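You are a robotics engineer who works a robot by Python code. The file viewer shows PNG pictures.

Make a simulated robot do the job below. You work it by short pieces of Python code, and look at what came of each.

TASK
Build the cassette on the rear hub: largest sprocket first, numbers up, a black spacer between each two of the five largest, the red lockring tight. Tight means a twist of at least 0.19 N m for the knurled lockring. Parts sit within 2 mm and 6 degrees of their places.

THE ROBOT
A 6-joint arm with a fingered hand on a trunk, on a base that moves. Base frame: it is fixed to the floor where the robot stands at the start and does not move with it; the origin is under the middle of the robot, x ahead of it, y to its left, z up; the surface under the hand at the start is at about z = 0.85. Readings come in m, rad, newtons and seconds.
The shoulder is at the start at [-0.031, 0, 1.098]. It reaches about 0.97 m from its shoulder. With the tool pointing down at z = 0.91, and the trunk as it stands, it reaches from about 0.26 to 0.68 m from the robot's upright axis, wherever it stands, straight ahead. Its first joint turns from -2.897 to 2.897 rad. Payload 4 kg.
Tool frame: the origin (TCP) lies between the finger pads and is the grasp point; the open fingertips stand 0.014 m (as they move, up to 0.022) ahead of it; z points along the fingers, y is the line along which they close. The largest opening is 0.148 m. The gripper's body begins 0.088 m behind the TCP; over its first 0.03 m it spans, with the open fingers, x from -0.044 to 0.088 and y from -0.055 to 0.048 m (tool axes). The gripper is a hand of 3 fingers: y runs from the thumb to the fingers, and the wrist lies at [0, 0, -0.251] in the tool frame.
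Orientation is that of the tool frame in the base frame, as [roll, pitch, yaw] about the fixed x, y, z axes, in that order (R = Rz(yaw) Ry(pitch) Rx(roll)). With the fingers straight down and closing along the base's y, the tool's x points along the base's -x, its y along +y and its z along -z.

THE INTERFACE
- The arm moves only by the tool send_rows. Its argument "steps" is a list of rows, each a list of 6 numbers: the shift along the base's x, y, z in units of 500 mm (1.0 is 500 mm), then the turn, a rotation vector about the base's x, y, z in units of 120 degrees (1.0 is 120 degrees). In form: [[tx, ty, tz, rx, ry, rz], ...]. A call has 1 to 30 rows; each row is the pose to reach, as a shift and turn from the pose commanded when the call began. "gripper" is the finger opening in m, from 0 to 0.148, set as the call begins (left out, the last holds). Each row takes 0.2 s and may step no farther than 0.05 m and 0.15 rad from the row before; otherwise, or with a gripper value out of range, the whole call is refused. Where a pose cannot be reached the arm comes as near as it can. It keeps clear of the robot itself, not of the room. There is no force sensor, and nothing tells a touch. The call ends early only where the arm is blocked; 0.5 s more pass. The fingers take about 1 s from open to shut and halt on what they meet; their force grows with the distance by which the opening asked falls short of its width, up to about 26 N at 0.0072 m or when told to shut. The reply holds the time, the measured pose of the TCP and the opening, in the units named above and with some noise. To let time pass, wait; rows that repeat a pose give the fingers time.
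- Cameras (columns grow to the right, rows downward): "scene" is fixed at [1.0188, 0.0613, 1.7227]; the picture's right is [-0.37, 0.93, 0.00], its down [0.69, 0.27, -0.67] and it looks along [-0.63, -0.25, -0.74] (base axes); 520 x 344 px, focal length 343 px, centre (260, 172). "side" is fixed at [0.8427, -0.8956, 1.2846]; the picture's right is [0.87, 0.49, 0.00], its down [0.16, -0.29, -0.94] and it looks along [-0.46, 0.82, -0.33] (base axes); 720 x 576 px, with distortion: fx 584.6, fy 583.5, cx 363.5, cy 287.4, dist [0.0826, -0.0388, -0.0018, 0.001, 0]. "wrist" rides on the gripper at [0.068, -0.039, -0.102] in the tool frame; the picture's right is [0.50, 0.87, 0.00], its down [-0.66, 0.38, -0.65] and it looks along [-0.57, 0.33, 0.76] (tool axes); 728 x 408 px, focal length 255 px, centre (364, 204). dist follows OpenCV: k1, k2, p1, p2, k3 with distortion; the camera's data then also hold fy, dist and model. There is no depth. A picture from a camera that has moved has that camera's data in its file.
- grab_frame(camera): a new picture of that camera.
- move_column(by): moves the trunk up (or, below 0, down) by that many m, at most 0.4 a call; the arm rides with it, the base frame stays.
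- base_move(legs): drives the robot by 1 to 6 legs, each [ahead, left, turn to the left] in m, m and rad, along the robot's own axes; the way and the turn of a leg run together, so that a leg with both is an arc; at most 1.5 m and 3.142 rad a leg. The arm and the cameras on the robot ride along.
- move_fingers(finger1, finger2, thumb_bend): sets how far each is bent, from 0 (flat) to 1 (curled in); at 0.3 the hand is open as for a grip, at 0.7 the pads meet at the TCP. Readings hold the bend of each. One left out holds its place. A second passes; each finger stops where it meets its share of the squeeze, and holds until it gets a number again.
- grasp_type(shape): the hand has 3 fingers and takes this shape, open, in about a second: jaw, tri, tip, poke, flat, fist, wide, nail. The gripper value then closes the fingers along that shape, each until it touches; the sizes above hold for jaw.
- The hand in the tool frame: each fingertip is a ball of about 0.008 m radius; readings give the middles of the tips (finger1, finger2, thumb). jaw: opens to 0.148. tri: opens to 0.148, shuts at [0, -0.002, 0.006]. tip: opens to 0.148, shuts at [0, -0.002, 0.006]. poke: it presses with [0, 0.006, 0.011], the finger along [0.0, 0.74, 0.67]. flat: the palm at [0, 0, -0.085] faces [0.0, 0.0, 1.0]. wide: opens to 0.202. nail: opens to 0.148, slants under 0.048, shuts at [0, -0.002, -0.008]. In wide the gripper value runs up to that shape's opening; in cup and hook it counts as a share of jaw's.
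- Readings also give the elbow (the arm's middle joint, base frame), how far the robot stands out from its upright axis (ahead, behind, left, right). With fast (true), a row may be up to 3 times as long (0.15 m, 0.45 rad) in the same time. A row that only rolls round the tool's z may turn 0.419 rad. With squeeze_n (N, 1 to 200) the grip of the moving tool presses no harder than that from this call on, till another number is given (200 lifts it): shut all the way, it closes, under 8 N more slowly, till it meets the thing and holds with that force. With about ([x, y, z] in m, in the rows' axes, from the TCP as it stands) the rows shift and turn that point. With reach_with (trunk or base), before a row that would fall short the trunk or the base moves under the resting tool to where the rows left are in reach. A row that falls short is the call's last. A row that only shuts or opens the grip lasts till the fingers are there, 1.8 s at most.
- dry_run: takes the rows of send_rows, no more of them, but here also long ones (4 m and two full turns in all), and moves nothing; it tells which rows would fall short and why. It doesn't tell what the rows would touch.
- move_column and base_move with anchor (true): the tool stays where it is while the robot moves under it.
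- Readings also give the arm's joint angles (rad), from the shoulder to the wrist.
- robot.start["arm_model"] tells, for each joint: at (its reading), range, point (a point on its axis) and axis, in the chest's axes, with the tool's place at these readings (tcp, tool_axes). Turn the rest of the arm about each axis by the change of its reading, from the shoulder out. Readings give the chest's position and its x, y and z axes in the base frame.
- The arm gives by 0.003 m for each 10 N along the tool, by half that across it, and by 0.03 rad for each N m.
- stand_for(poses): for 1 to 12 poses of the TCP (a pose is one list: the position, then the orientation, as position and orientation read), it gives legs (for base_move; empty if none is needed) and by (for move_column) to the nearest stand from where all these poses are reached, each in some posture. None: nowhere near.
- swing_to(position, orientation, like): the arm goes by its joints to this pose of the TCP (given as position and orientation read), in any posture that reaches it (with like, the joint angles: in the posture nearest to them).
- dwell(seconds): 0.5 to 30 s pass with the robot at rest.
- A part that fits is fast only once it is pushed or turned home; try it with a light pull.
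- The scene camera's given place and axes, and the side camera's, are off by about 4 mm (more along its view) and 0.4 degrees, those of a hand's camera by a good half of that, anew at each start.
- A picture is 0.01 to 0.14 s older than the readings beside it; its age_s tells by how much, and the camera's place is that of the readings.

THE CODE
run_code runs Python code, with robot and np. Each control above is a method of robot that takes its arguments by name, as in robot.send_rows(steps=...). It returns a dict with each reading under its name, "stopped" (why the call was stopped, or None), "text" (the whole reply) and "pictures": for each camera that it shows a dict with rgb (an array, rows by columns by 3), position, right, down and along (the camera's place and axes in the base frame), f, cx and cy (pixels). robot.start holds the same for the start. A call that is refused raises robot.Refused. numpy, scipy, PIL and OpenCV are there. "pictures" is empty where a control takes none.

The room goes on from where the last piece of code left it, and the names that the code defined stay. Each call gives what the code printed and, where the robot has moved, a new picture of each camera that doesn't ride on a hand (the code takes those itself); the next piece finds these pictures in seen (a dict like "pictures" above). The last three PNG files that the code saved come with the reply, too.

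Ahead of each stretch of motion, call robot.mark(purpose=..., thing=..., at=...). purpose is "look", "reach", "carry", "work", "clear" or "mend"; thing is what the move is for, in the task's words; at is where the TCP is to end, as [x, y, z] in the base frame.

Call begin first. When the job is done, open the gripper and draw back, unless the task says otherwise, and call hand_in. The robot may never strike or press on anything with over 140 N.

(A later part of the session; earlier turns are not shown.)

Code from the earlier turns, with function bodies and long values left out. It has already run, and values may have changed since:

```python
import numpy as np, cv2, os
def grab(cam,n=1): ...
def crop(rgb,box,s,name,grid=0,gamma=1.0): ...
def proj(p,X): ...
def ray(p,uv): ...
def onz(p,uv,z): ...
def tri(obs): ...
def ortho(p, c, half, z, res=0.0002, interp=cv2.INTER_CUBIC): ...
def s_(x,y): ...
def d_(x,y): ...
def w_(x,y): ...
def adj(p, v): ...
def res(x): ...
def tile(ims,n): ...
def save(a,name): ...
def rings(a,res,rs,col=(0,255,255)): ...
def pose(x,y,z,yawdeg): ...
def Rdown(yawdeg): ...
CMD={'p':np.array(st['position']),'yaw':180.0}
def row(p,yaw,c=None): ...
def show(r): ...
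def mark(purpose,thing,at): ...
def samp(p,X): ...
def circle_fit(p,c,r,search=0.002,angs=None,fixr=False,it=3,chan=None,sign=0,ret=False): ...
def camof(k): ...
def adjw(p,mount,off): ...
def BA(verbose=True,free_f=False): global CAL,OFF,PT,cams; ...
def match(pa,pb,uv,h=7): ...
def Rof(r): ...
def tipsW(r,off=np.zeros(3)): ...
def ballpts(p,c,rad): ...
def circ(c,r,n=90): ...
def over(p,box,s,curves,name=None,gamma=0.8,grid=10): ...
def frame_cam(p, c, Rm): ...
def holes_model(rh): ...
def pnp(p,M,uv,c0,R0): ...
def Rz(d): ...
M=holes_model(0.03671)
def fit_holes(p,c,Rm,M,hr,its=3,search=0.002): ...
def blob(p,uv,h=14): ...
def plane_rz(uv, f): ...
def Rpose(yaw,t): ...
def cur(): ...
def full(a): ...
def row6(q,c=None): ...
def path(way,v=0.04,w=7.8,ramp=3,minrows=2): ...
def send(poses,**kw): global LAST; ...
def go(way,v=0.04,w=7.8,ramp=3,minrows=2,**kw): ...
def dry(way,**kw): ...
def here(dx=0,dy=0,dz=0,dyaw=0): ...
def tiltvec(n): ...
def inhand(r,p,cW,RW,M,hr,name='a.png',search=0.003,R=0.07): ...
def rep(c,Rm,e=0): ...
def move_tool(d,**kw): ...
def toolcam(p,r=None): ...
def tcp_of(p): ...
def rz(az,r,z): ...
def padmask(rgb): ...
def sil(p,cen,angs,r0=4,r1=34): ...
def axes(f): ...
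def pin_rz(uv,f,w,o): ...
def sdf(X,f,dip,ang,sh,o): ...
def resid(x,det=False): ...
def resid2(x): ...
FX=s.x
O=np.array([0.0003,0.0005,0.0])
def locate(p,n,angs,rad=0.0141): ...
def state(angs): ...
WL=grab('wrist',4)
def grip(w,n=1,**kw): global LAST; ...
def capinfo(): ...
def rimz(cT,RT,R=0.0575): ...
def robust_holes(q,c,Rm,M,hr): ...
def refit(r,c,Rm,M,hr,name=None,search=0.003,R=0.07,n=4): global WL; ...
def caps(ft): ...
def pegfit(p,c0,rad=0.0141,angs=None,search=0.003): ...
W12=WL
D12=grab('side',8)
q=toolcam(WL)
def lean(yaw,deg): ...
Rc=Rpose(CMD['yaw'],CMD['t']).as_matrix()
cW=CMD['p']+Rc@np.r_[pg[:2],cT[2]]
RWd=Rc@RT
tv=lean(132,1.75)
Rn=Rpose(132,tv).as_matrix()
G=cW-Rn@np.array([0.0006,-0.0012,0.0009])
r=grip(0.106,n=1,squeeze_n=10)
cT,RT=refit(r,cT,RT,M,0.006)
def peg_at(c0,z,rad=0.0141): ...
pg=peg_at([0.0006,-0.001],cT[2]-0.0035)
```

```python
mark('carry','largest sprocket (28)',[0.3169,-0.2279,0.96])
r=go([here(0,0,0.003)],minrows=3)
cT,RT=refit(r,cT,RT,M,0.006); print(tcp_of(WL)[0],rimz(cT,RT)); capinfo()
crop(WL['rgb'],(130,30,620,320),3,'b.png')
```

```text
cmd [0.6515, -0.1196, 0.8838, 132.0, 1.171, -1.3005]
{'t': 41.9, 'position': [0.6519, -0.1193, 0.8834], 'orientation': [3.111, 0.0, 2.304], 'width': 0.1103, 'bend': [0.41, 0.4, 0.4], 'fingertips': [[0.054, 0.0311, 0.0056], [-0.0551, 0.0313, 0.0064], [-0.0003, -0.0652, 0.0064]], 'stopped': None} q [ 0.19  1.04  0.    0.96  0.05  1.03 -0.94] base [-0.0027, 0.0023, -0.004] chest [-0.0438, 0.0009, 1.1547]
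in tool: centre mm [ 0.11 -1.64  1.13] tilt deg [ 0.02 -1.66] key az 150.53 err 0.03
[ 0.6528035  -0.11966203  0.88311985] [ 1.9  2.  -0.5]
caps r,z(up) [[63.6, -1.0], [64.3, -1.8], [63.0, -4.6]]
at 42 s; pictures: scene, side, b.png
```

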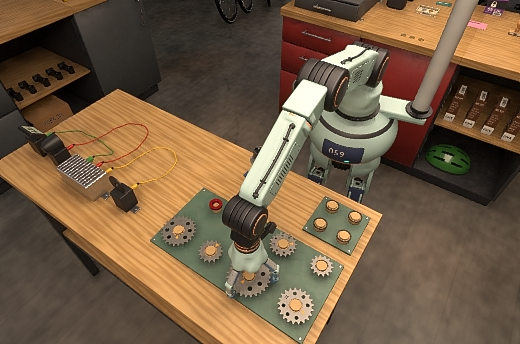

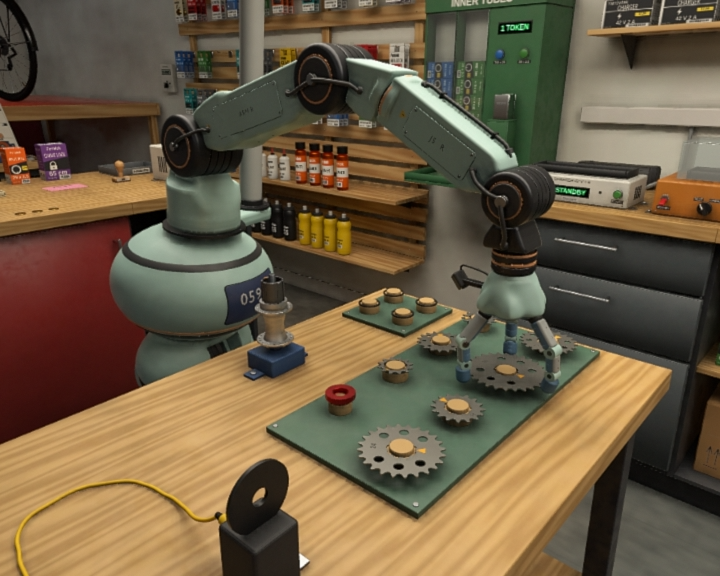

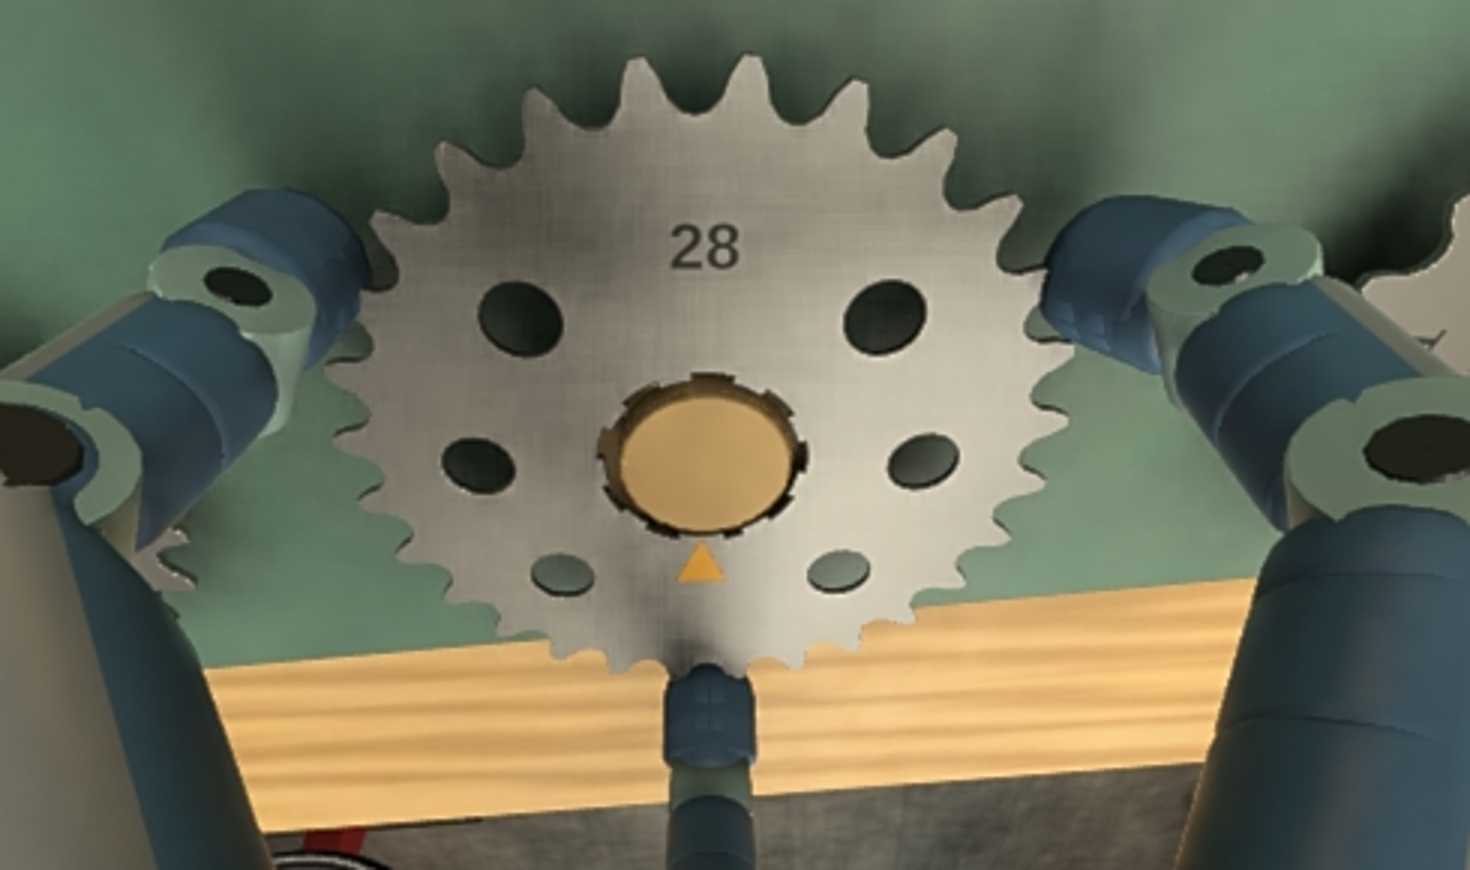

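```python
r=robot.dwell(seconds=3); LAST=r; show(r)
cT,RT=refit(r,cT,RT,M,0.006); print(tcp_of(WL)[0],rimz(cT,RT)); capinfo()
```

```text
{'t': 44.9, 'position': [0.6519, -0.1193, 0.8835], 'orientation': [3.111, 0.0, 2.304], 'width': 0.1106, 'bend': [0.41, 0.4, 0.4], 'fingertips': [[0.0527, 0.0314, 0.0061], [-0.0551, 0.0313, 0.0064], [-0.0003, -0.0652, 0.0064]], 'stopped': None} q [ 0.19  1.04  0.    0.96  0.05  1.03 -0.94] base [-0.0027, 0.0023, -0.004] chest [-0.0439, 0.0009, 1.1547]
in tool: centre mm [-0.2  -1.42  1.2 ] tilt deg [ 0.31 -1.76] key az 150.84 err 0.03
[ 0.65279441 -0.11965722  0.8832119 ] [ 1.8  2.4 -0.6]
caps r,z(up) [[62.8, -1.7], [64.0, -1.4], [63.2, -4.6]]
at 45 s; pictures: scene, side
```

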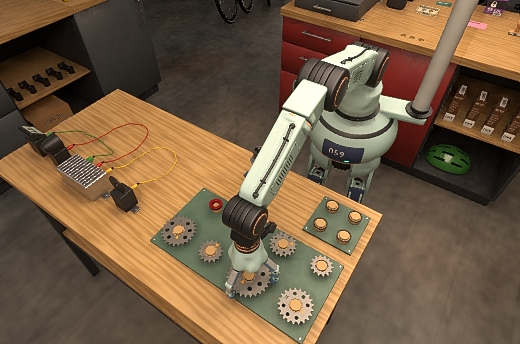

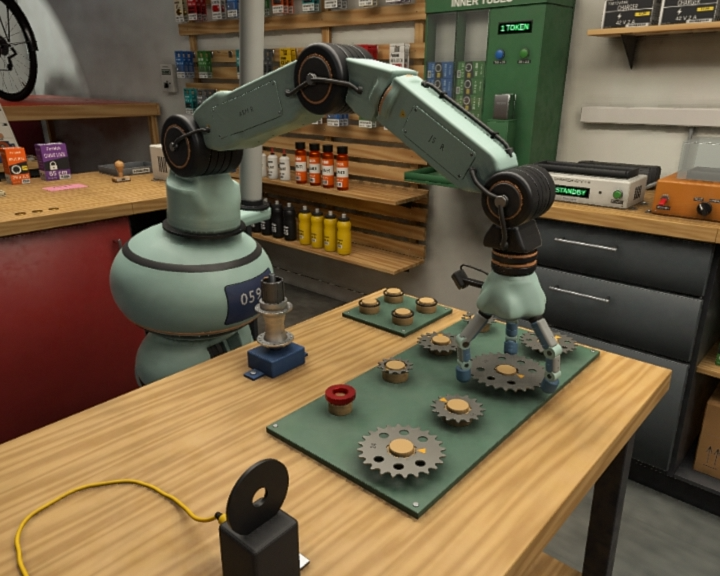

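```python
for i in range(3):
    r=robot.dwell(seconds=1.0); LAST=r
    cT,RT=refit(r,cT,RT,M,0.006); print(r['t'],rimz(cT,RT),r['fingertips'],[np.round(np.array(pin_rz(blob(WL,u,8)[0],f,FX[4],O))*1000,1) for f,u in [('th',(209,125)),('f1',(539,118))]])
    if rimz(cT,RT)[:2].max()>2.9: break
```

```text
in tool: centre mm [-0.2  -1.42  1.2 ] tilt deg [ 0.32 -1.76] key az 150.84 err 0.03
45.9 [ 1.8  2.4 -0.6] [[0.0527, 0.0314, 0.0061], [-0.0551, 0.0313, 0.0064], [-0.0003, -0.0652, 0.0064]] [array([ 67.8, -15.3]), array([ 71. , -14.9])]
in tool: centre mm [ 2.61 -0.43  2.94] tilt deg [-4.84 -5.69] key az 149.62 err 0.02
46.9 [10.   1.6 -2.7] [[0.0483, 0.0279, 0.0058], [-0.0523, 0.0323, 0.0064], [-0.0004, -0.0642, 0.0067]] [array([ 67.1, -15.5]), array([ 71.5, -13.2])]
at 47 s; pictures: scene, side
```

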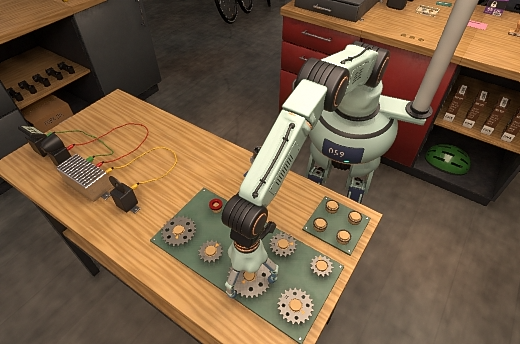

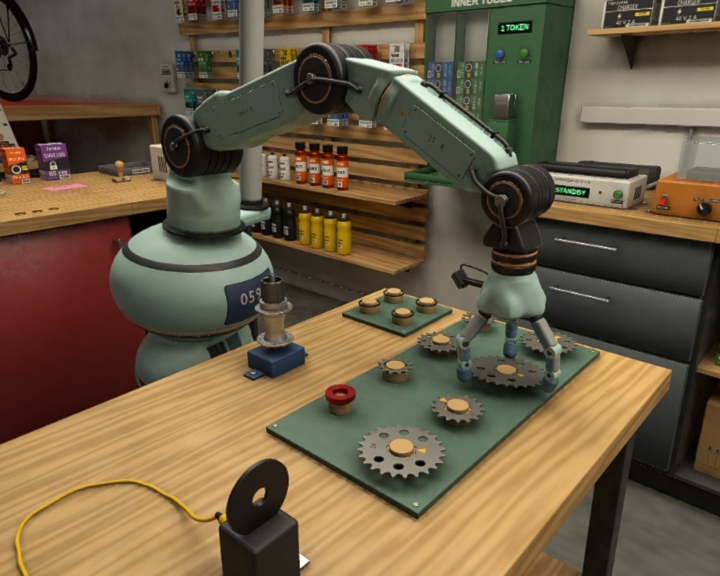

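```python
crop(WL['rgb'],(130,30,620,320),3,'a.png'); capinfo()
mark('mend','largest sprocket (28)',[0.6516,-0.1209,0.880])
r=grip(0.122)
cT,RT=refit(r,np.array([0.001,-0.001,0.004]),Rn.T@RWd,M,0.006); print(rimz(cT,RT)); capinfo()
pg=peg_at([0.0003,-0.001],cT[2]-0.0035)
crop(WL['rgb'],(130,30,620,320),3,'b.png')
```

```text
caps r,z(up) [[53.9, 6.4], [63.9, -2.3], [62.9, -7.8]]
{'t': 48.2, 'position': [0.6516, -0.1206, 0.8828], 'orientation': [3.111, 0.0, 2.304], 'width': 0.1229, 'bend': [0.36, 0.37, 0.37], 'fingertips': [[0.0604, 0.0348, 0.0055], [-0.0591, 0.0353, 0.0059], [-0.0004, -0.0689, 0.0056]], 'stopped': None} q [ 0.19  1.04  0.    0.96  0.05  1.03 -0.94] base [-0.0027, 0.0023, -0.004] chest [-0.044, 0.0009, 1.1547]
in tool: centre mm [ 1.74 -0.76  4.48] tilt deg [ 0.11 -1.58] key az 149.79 err 0.04
[5.2 5.4 2.9]
caps r,z(up) [[69.1, 2.4], [70.7, 2.2], [67.7, -0.5]]
peg [ 0.13 -1.23  0.98] 13.79 0.17
at 48 s; pictures: scene, side, a.png, b.png
```

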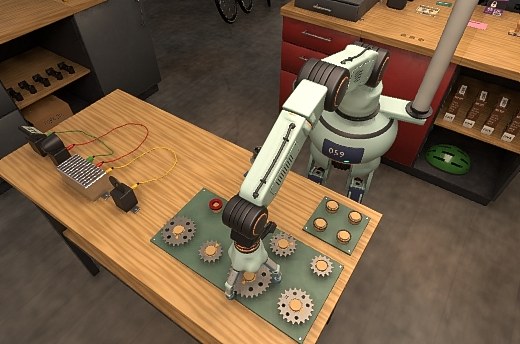

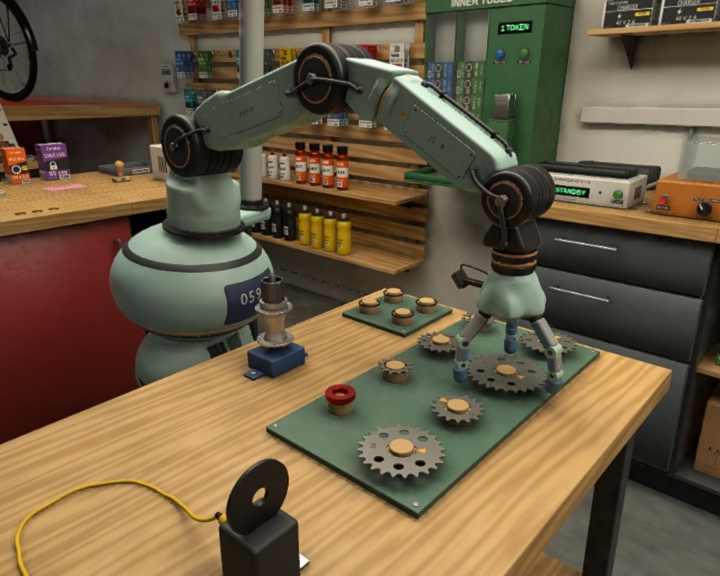

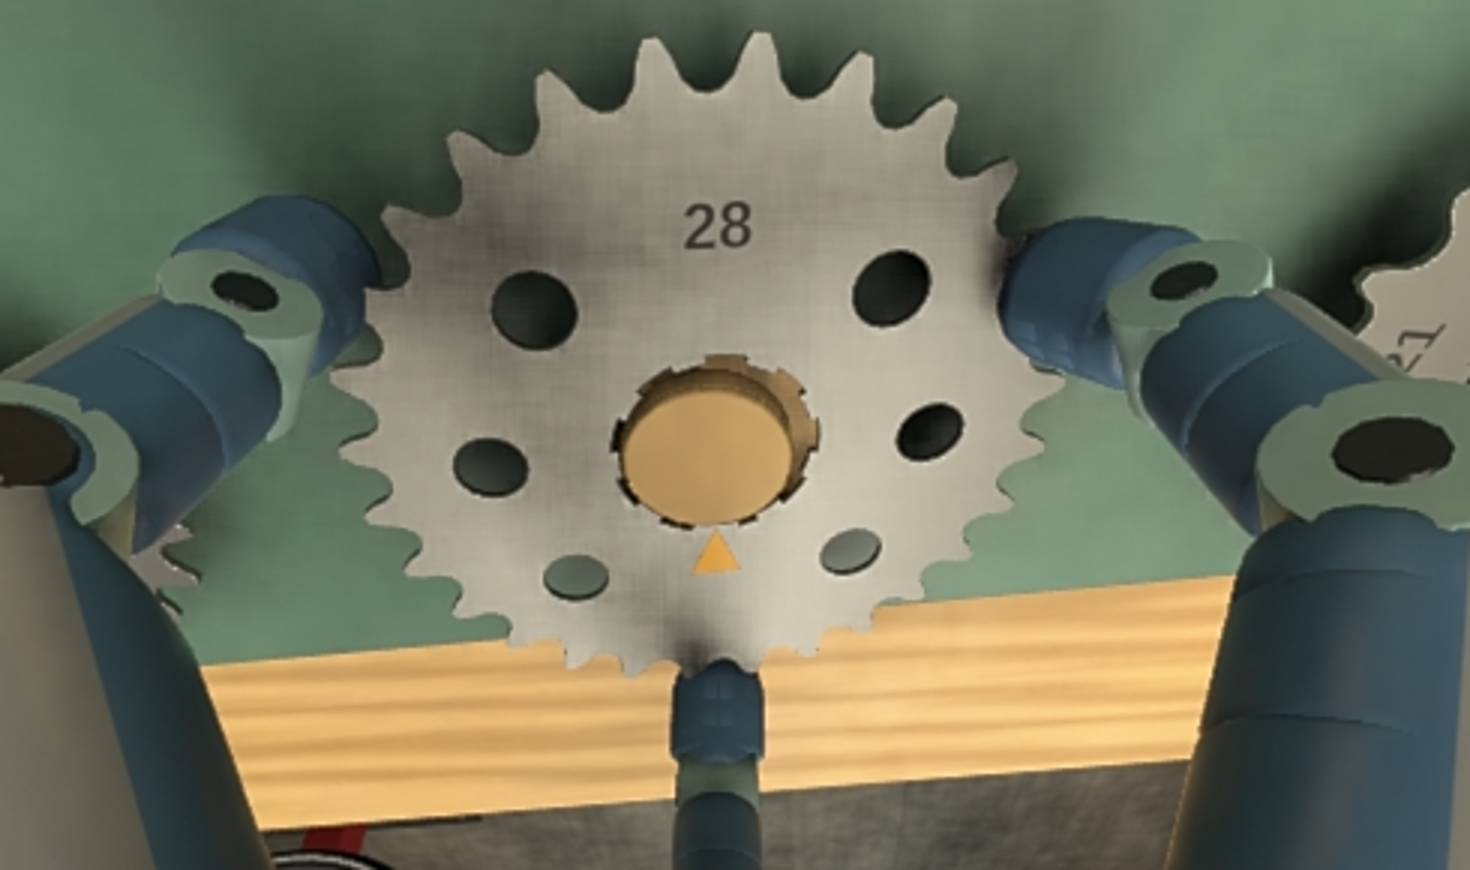

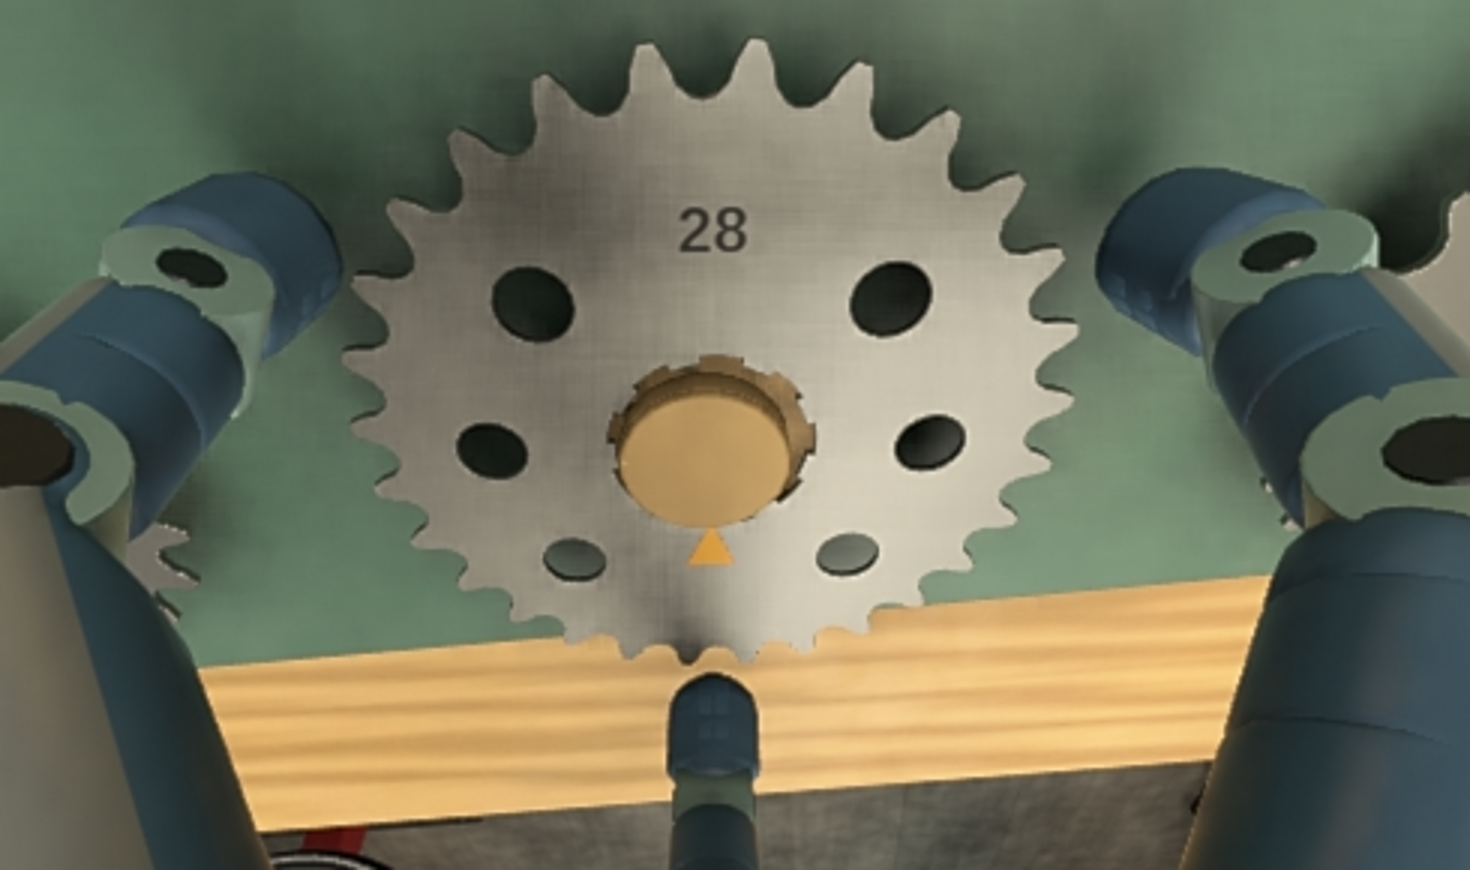

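```python
r=move_tool(np.array([0.0002,-0.0003,0.0039]),minrows=2)
cT,RT=refit(r,np.array([0.0015,-0.0005,0.0007]),RT,M,0.006); print(rimz(cT,RT)); capinfo()
if 0.9<rimz(cT,RT)[:2].mean()<1.9:
    r=grip(0.112,n=1,squeeze_n=4)
    cT,RT=refit(r,cT,RT,M,0.006); print(tcp_of(WL)[0],rimz(cT,RT)); capinfo()
    pg=peg_at([0.0003,-0.001],cT[2]-0.0035)
crop(WL['rgb'],(130,30,620,320),3,'b.png')
```

```text
cmd [0.6512, -0.1196, 0.8799, 132.0, 1.171, -1.3005]
{'t': 48.9, 'position': [0.6539, -0.1198, 0.88], 'orientation': [3.111, 0.0, 2.304], 'width': 0.1226, 'bend': [0.37, 0.37, 0.37], 'fingertips': [[0.0597, 0.0351, 0.0064], [-0.0591, 0.0353, 0.0059], [-0.0004, -0.0689, 0.0056]], 'stopped': None} q [ 0.19  1.04  0.    0.96  0.05  1.02 -0.94] base [-0.0027, 0.0023, -0.004] chest [-0.0439, 0.0009, 1.1547]
in tool: centre mm [ 1.68 -0.56  0.95] tilt deg [ 0.16 -1.57] key az 149.8 err 0.03
[ 1.6  1.9 -0.6]
caps r,z(up) [[68.6, -2.1], [70.6, -1.3], [67.8, -4.0]]
{'t': 50.0, 'position': [0.6539, -0.1198, 0.8799], 'orientation': [3.111, -0.001, 2.304], 'width': 0.113, 'bend': [0.4, 0.4, 0.39], 'fingertips': [[0.0552, 0.0321, 0.0062], [-0.0556, 0.0307, 0.0064], [0.0002, -0.0647, 0.0061]], 'stopped': None} q [ 0.19  1.04  0.    0.96  0.05  1.02 -0.94] base [-0.0027, 0.0023, -0.004] chest [-0.0439, 0.0009, 1.1547]
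in tool: centre mm [ 1.09 -1.04  0.79] tilt deg [ 0.1  -1.62] key az 149.76 err 0.01
[ 0.65223513 -0.12023026  0.87924474] [ 1.5  1.7 -0.8]
caps r,z(up) [[64.0, -2.1], [65.0, -2.1], [63.1, -4.6]]
peg [ 0.02 -1.08 -2.71] 13.81 0.12
at 50 s; pictures: scene, side, b.png
```

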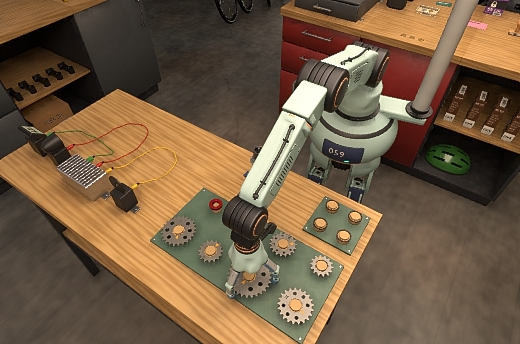

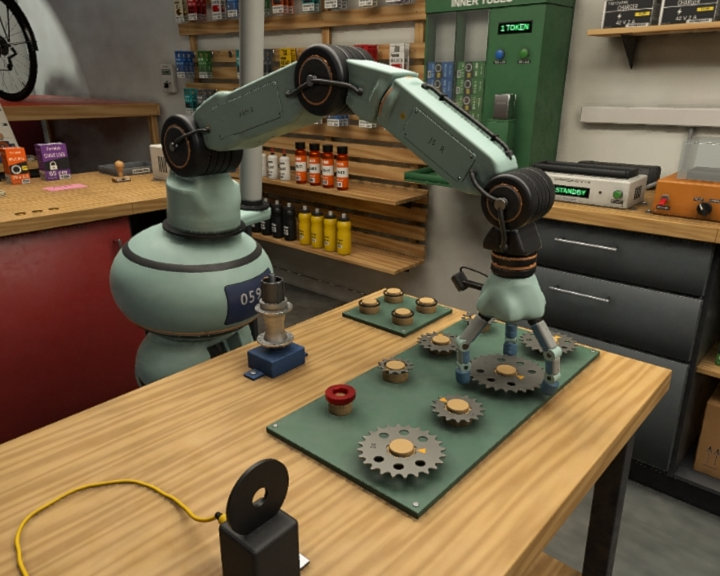

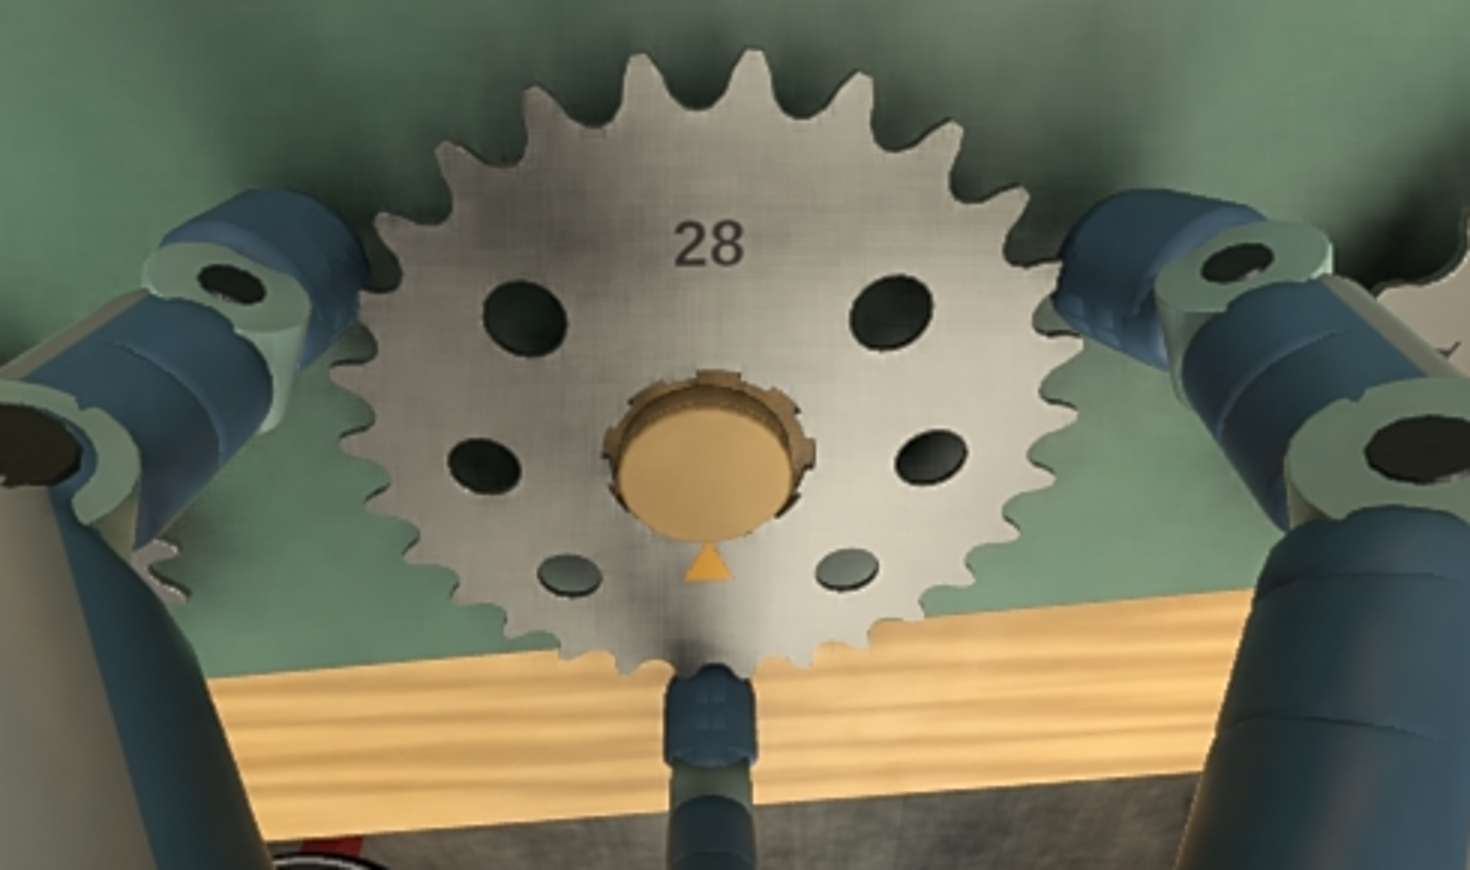

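```python
mark('carry','largest sprocket (28)',[0.3169,-0.2279,0.96])
def pins(th=(209,125),f1=(541,118)): return [np.round(np.array(pin_rz(blob(WL,u,8)[0],f,FX[4],O))*1000,1).tolist() for f,u in [('th',th),('f1',f1)]]
r=go([here(0,0,0.003)],minrows=3)
cT,RT=refit(r,cT,RT,M,0.006); print(rimz(cT,RT),pins()); capinfo()
for i in range(4):
    z=rimz(cT,RT)
    if z[:2].max()>2.9 or z.min()<-3: break
    r=robot.dwell(seconds=2.0); LAST=r
    cT,RT=refit(r,cT,RT,M,0.006); print(r['t'],rimz(cT,RT),r['fingertips'],pins())
crop(WL['rgb'],(130,30,620,320),3,'b.png')
```

```text
cmd [0.6512, -0.1196, 0.8829, 132.0, 1.171, -1.3005]
{'t': 51.1, 'position': [0.6533, -0.1191, 0.8829], 'orientation': [3.111, 0.0, 2.304], 'width': 0.1139, 'bend': [0.4, 0.4, 0.39], 'fingertips': [[0.056, 0.0322, 0.0062], [-0.0553, 0.032, 0.006], [-0.0003, -0.0659, 0.0061]], 'stopped': None} q [ 0.19  1.04  0.    0.96  0.05  1.02 -0.94] base [-0.0027, 0.0023, -0.004] chest [-0.0439, 0.0009, 1.1547]
in tool: centre mm [ 0.98 -1.04  1.74] tilt deg [ 0.06 -1.75] key az 149.75 err 0.03
[ 2.6  2.7 -0. ] [[68.8, -15.2], [72.5, -14.3]]
caps r,z(up) [[64.8, -1.0], [65.3, -0.7], [64.3, -3.8]]
in tool: centre mm [ 1.13 -1.11  3.1 ] tilt deg [-2.21 -3.23] key az 149.72 err 0.04
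53.1 [ 6.6  2.8 -0.1] [[0.0556, 0.0306, 0.0067], [-0.0553, 0.032, 0.006], [-0.0003, -0.0659, 0.0061]] [[68.7, -15.2], [71.7, -13.9]]
at 53 s; pictures: scene, side, b.png
```

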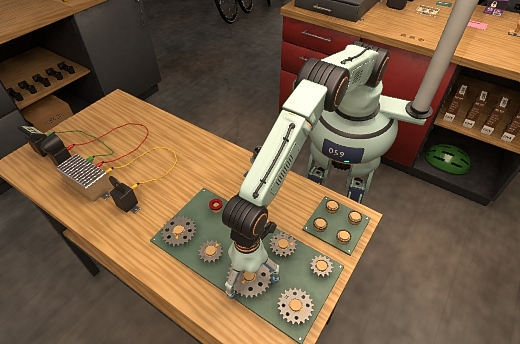

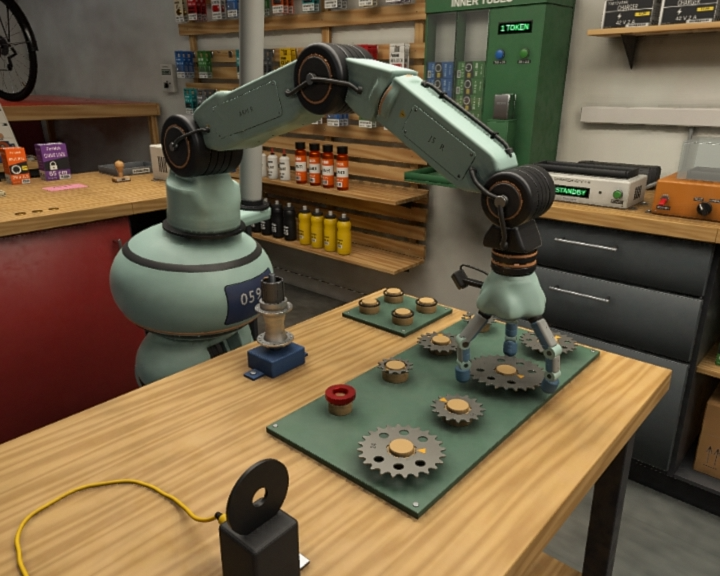

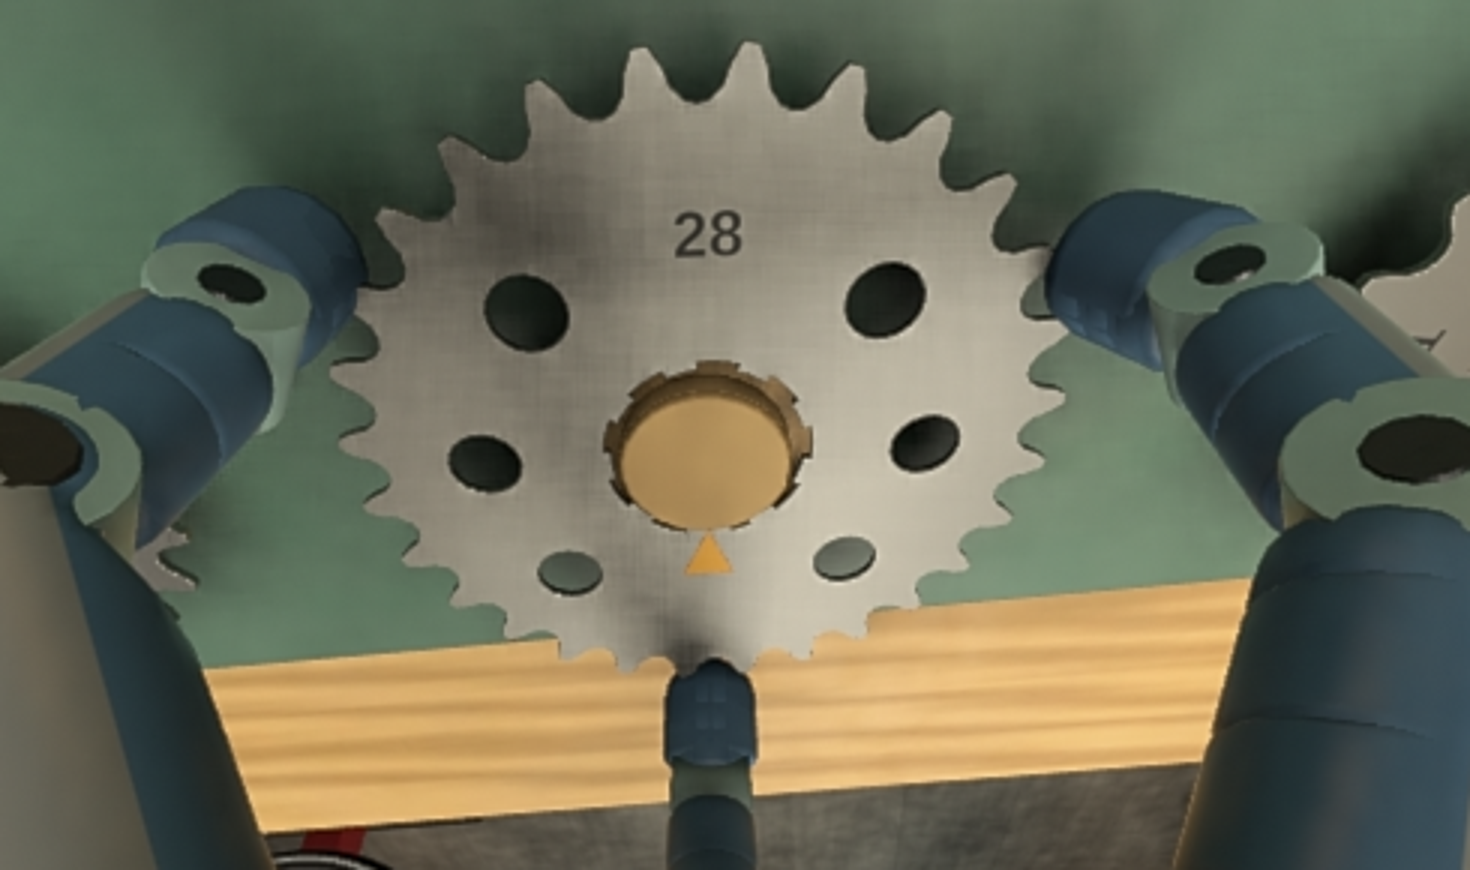

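```python
mark('mend','largest sprocket (28)',[0.6516,-0.1209,0.880])
r=grip(0.121)
cT,RT=refit(r,np.array([0.001,-0.001,0.004]),Rn.T@RWd,M,0.006); print(rimz(cT,RT))
dz=rimz(cT,RT)[:2].mean()-1.2
r=move_tool(np.array([0.0,0.0,dz/1000+0.0003]),minrows=2)
cT,RT=refit(r,cT-[0,0,dz/1000],RT,M,0.006); print(rimz(cT,RT)); capinfo()
```

```text
{'t': 54.4, 'position': [0.653, -0.1209, 0.8842], 'orientation': [3.111, 0.0, 2.304], 'width': 0.1208, 'bend': [0.38, 0.38, 0.38], 'fingertips': [[0.0593, 0.0339, 0.0068], [-0.0592, 0.0338, 0.0064], [-0.0001, -0.0687, 0.0059]], 'stopped': None} q [ 0.19  1.04  0.    0.96  0.05  1.03 -0.94] base [-0.0027, 0.0023, -0.004] chest [-0.044, 0.0009, 1.1547]
in tool: centre mm [ 0.93 -1.27  3.71] tilt deg [ 0.17 -1.54] key az 149.79 err 0.02
[4.3 4.6 2.2]
cmd [0.6513, -0.1195, 0.8794, 132.0, 1.171, -1.3005]
{'t': 55.1, 'position': [0.6544, -0.118, 0.8802], 'orientation': [3.111, 0.0, 2.304], 'width': 0.121, 'bend': [0.38, 0.37, 0.38], 'fingertips': [[0.0593, 0.0339, 0.0068], [-0.0592, 0.0338, 0.0064], [-0.0001, -0.0687, 0.0059]], 'stopped': None} q [ 0.18  1.05  0.    0.95  0.05  1.02 -0.94] base [-0.0027, 0.0023, -0.004] chest [-0.0439, 0.0009, 1.1547]
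in tool: centre mm [ 1.34 -2.25  0.26] tilt deg [ 0.14 -1.57] key az 149.83 err 0.04
[ 0.9  1.2 -1.3]
caps r,z(up) [[68.9, -3.2], [70.5, -2.5], [65.9, -4.9]]
at 55 s; pictures: scene, side
```

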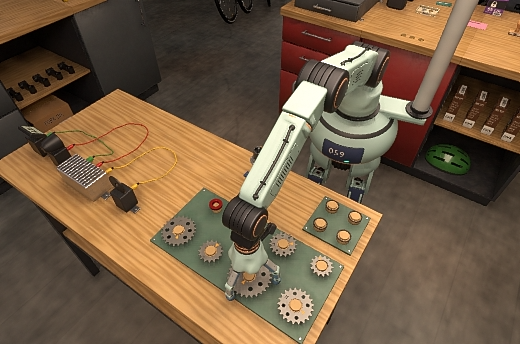

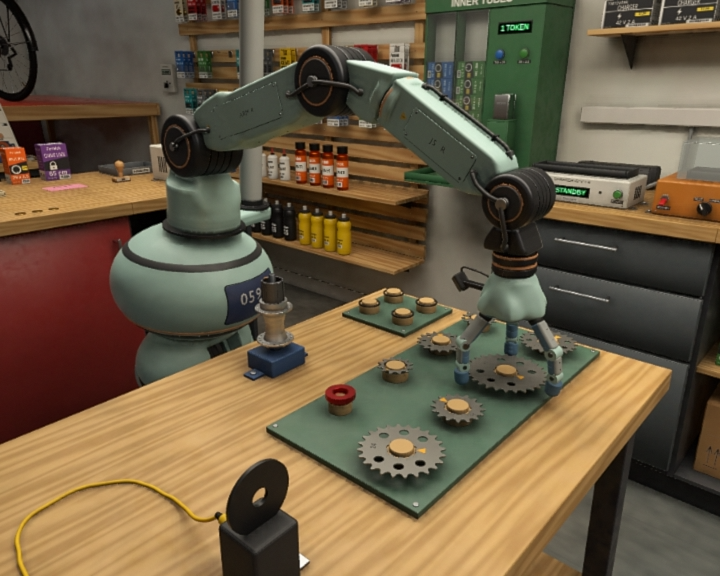

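```python
r=grip(0.104,n=1,squeeze_n=10)
cT,RT=refit(r,cT,RT,M,0.006); print(tcp_of(WL)[0],rimz(cT,RT),pins()); capinfo()
pg=peg_at([0.0003,-0.002],cT[2]-0.0035)
crop(WL['rgb'],(130,30,620,320),3,'b.png')
```

```text
{'t': 56.0, 'position': [0.6542, -0.1179, 0.88], 'orientation': [3.111, 0.0, 2.304], 'width': 0.1134, 'bend': [0.4, 0.4, 0.39], 'fingertips': [[0.0543, 0.0321, 0.0056], [-0.0548, 0.0312, 0.006], [0.0005, -0.0647, 0.0079]], 'stopped': None} q [ 0.18  1.05  0.    0.95  0.05  1.02 -0.94] base [-0.0027, 0.0023, -0.004] chest [-0.044, 0.0009, 1.1547]
in tool: centre mm [ 1.32 -0.81  0.12] tilt deg [ 0.13 -1.57] key az 149.72 err 0.04
[ 0.65280702 -0.11990047  0.8786089 ] [ 0.8  1.  -1.5] [[68.2, -14.9], [72.4, -14.2]]
caps r,z(up) [[62.9, -2.2], [64.6, -2.4], [63.2, -7.0]]
peg [ 0.19 -2.01 -3.38] 13.8 0.1
at 56 s; pictures: scene, side, b.png
```

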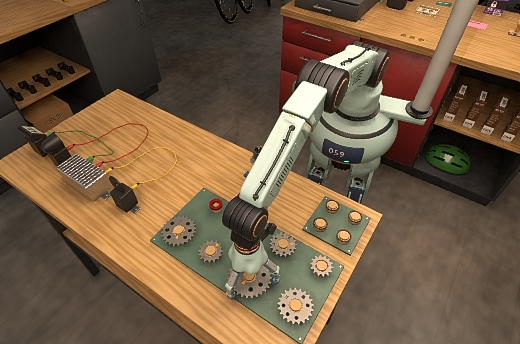

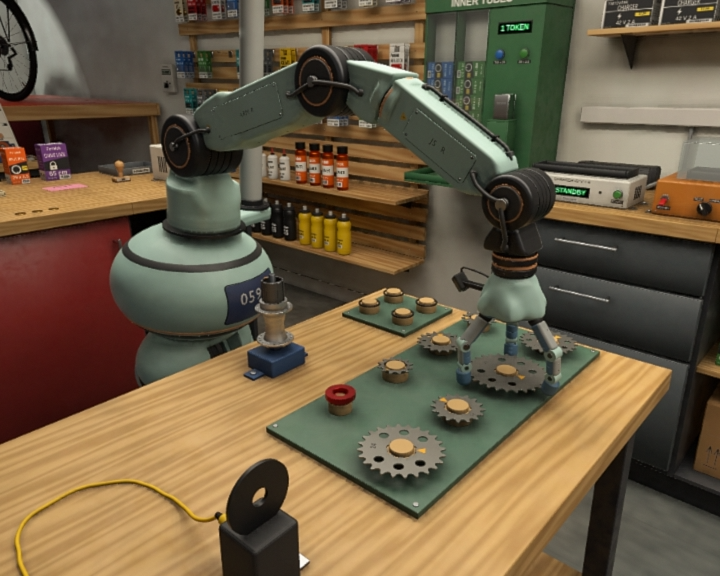

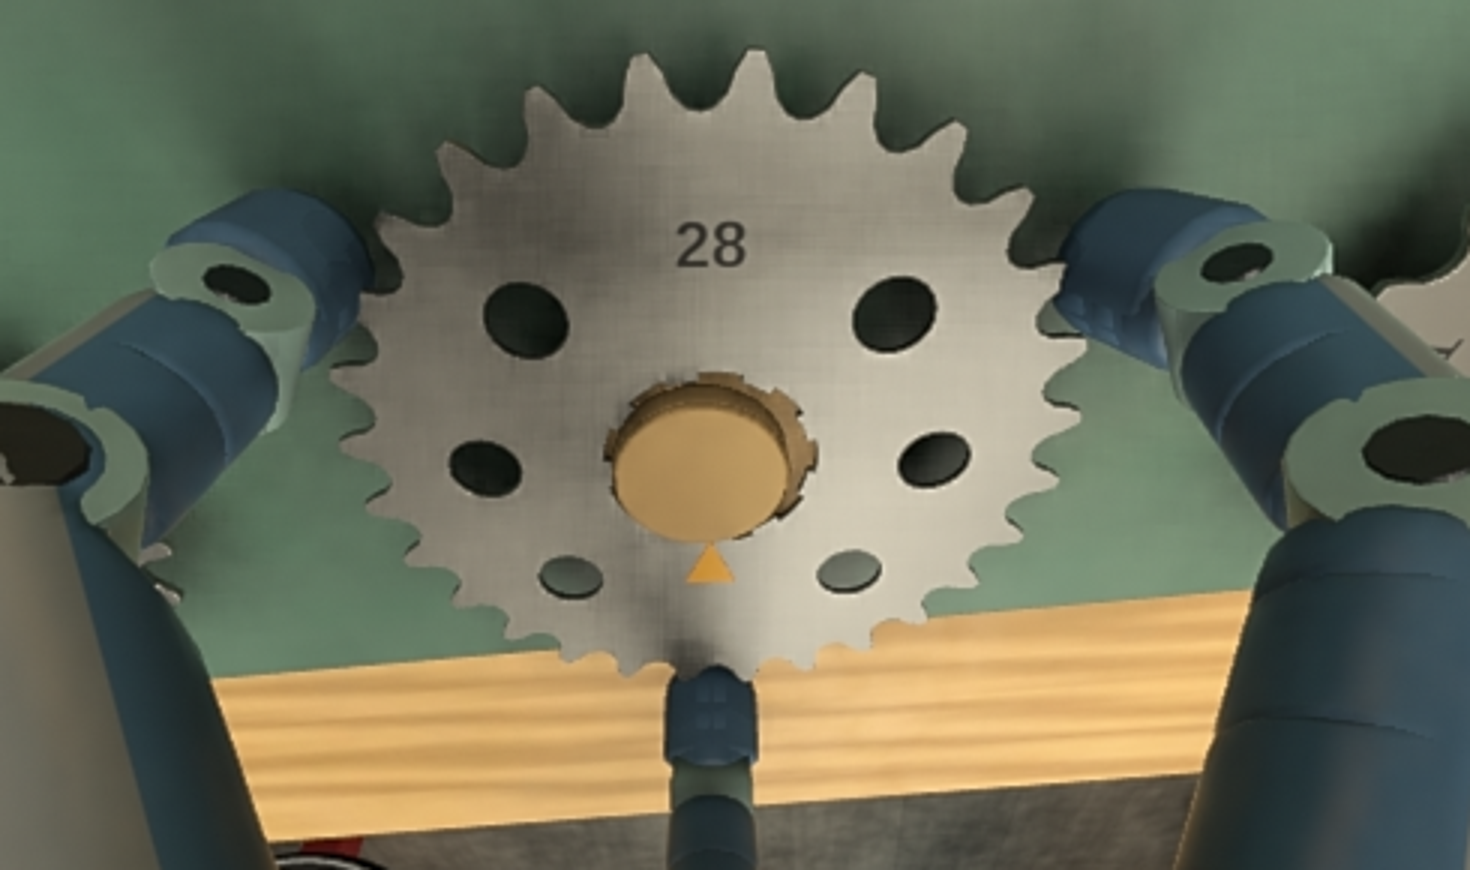

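```python
mark('carry','largest sprocket (28)',[0.3169,-0.2279,0.96])
r=move_tool(np.array([-0.0006,-0.0005,-0.003]),minrows=3,squeeze_n=200)
cT,RT=refit(r,cT,RT,M,0.006); print(rimz(cT,RT),pins()); capinfo()
for i in range(4):
    z=rimz(cT,RT)
    if z[:2].max()>2.9 or z.min()<-4: break
    r=robot.dwell(seconds=2.0); LAST=r
    cT,RT=refit(r,cT,RT,M,0.006); print(r['t'],rimz(cT,RT),r['fingertips'],pins())
crop(WL['rgb'],(130,30,620,320),3,'b.png')
```

```text
cmd [0.6512, -0.1203, 0.8824, 132.0, 1.171, -1.3005]
{'t': 57.1, 'position': [0.6521, -0.121, 0.8833], 'orientation': [3.111, 0.0, 2.304], 'width': 0.1097, 'bend': [0.4, 0.41, 0.41], 'fingertips': [[0.054, 0.0323, 0.0058], [-0.0548, 0.0312, 0.006], [0.0, -0.0631, 0.0065]], 'stopped': None} q [ 0.19  1.04  0.    0.96  0.05  1.02 -0.94] base [-0.0027, 0.0023, -0.004] chest [-0.0439, 0.0009, 1.1547]
in tool: centre mm [ 1.25 -0.39 -0.26] tilt deg [ 0.16 -2.47] key az 149.81 err 0.04
[ 0.8  1.1 -2.7] [[66.1, -15.2], [71.5, -14.4]]
caps r,z(up) [[62.6, -2.3], [64.4, -2.2], [62.0, -6.9]]
in tool: centre mm [ 1.29 -0.43 -0.21] tilt deg [ 0.19 -2.45] key az 149.83 err 0.03
59.1 [ 0.9  1.2 -2.7] [[0.054, 0.0323, 0.0058], [-0.0548, 0.0312, 0.006], [0.0, -0.0631, 0.0065]] [[66.2, -15.3], [71.5, -14.4]]
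in tool: centre mm [ 1.27 -0.35 -0.19] tilt deg [ 0.17 -2.49] key az 149.75 err 0.03
61.1 [ 0.9  1.2 -2.7] [[0.054, 0.0323, 0.0058], [-0.0548, 0.0312, 0.006], [0.0, -0.0631, 0.0065]] [[66.1, -15.2], [71.6, -14.4]]
in tool: centre mm [ 1.27 -0.36 -0.19] tilt deg [ 0.17 -2.48] key az 149.75 err 0.03
63.1 [ 0.9  1.2 -2.7] [[0.054, 0.0323, 0.0058], [-0.0548, 0.0312, 0.006], [0.0, -0.0631, 0.0065]] [[66.1, -15.2], [71.6, -14.4]]
in tool: centre mm [ 1.24 -0.26 -0.19] tilt deg [ 0.15 -2.5 ] key az 149.87 err 0.02
65.1 [ 0.9  1.2 -2.7] [[0.054, 0.0323, 0.0058], [-0.0548, 0.0312, 0.006], [0.0, -0.0631, 0.0065]] [[66.1, -15.3], [71.4, -14.8]]
at 65 s; pictures: scene, side, b.png
```

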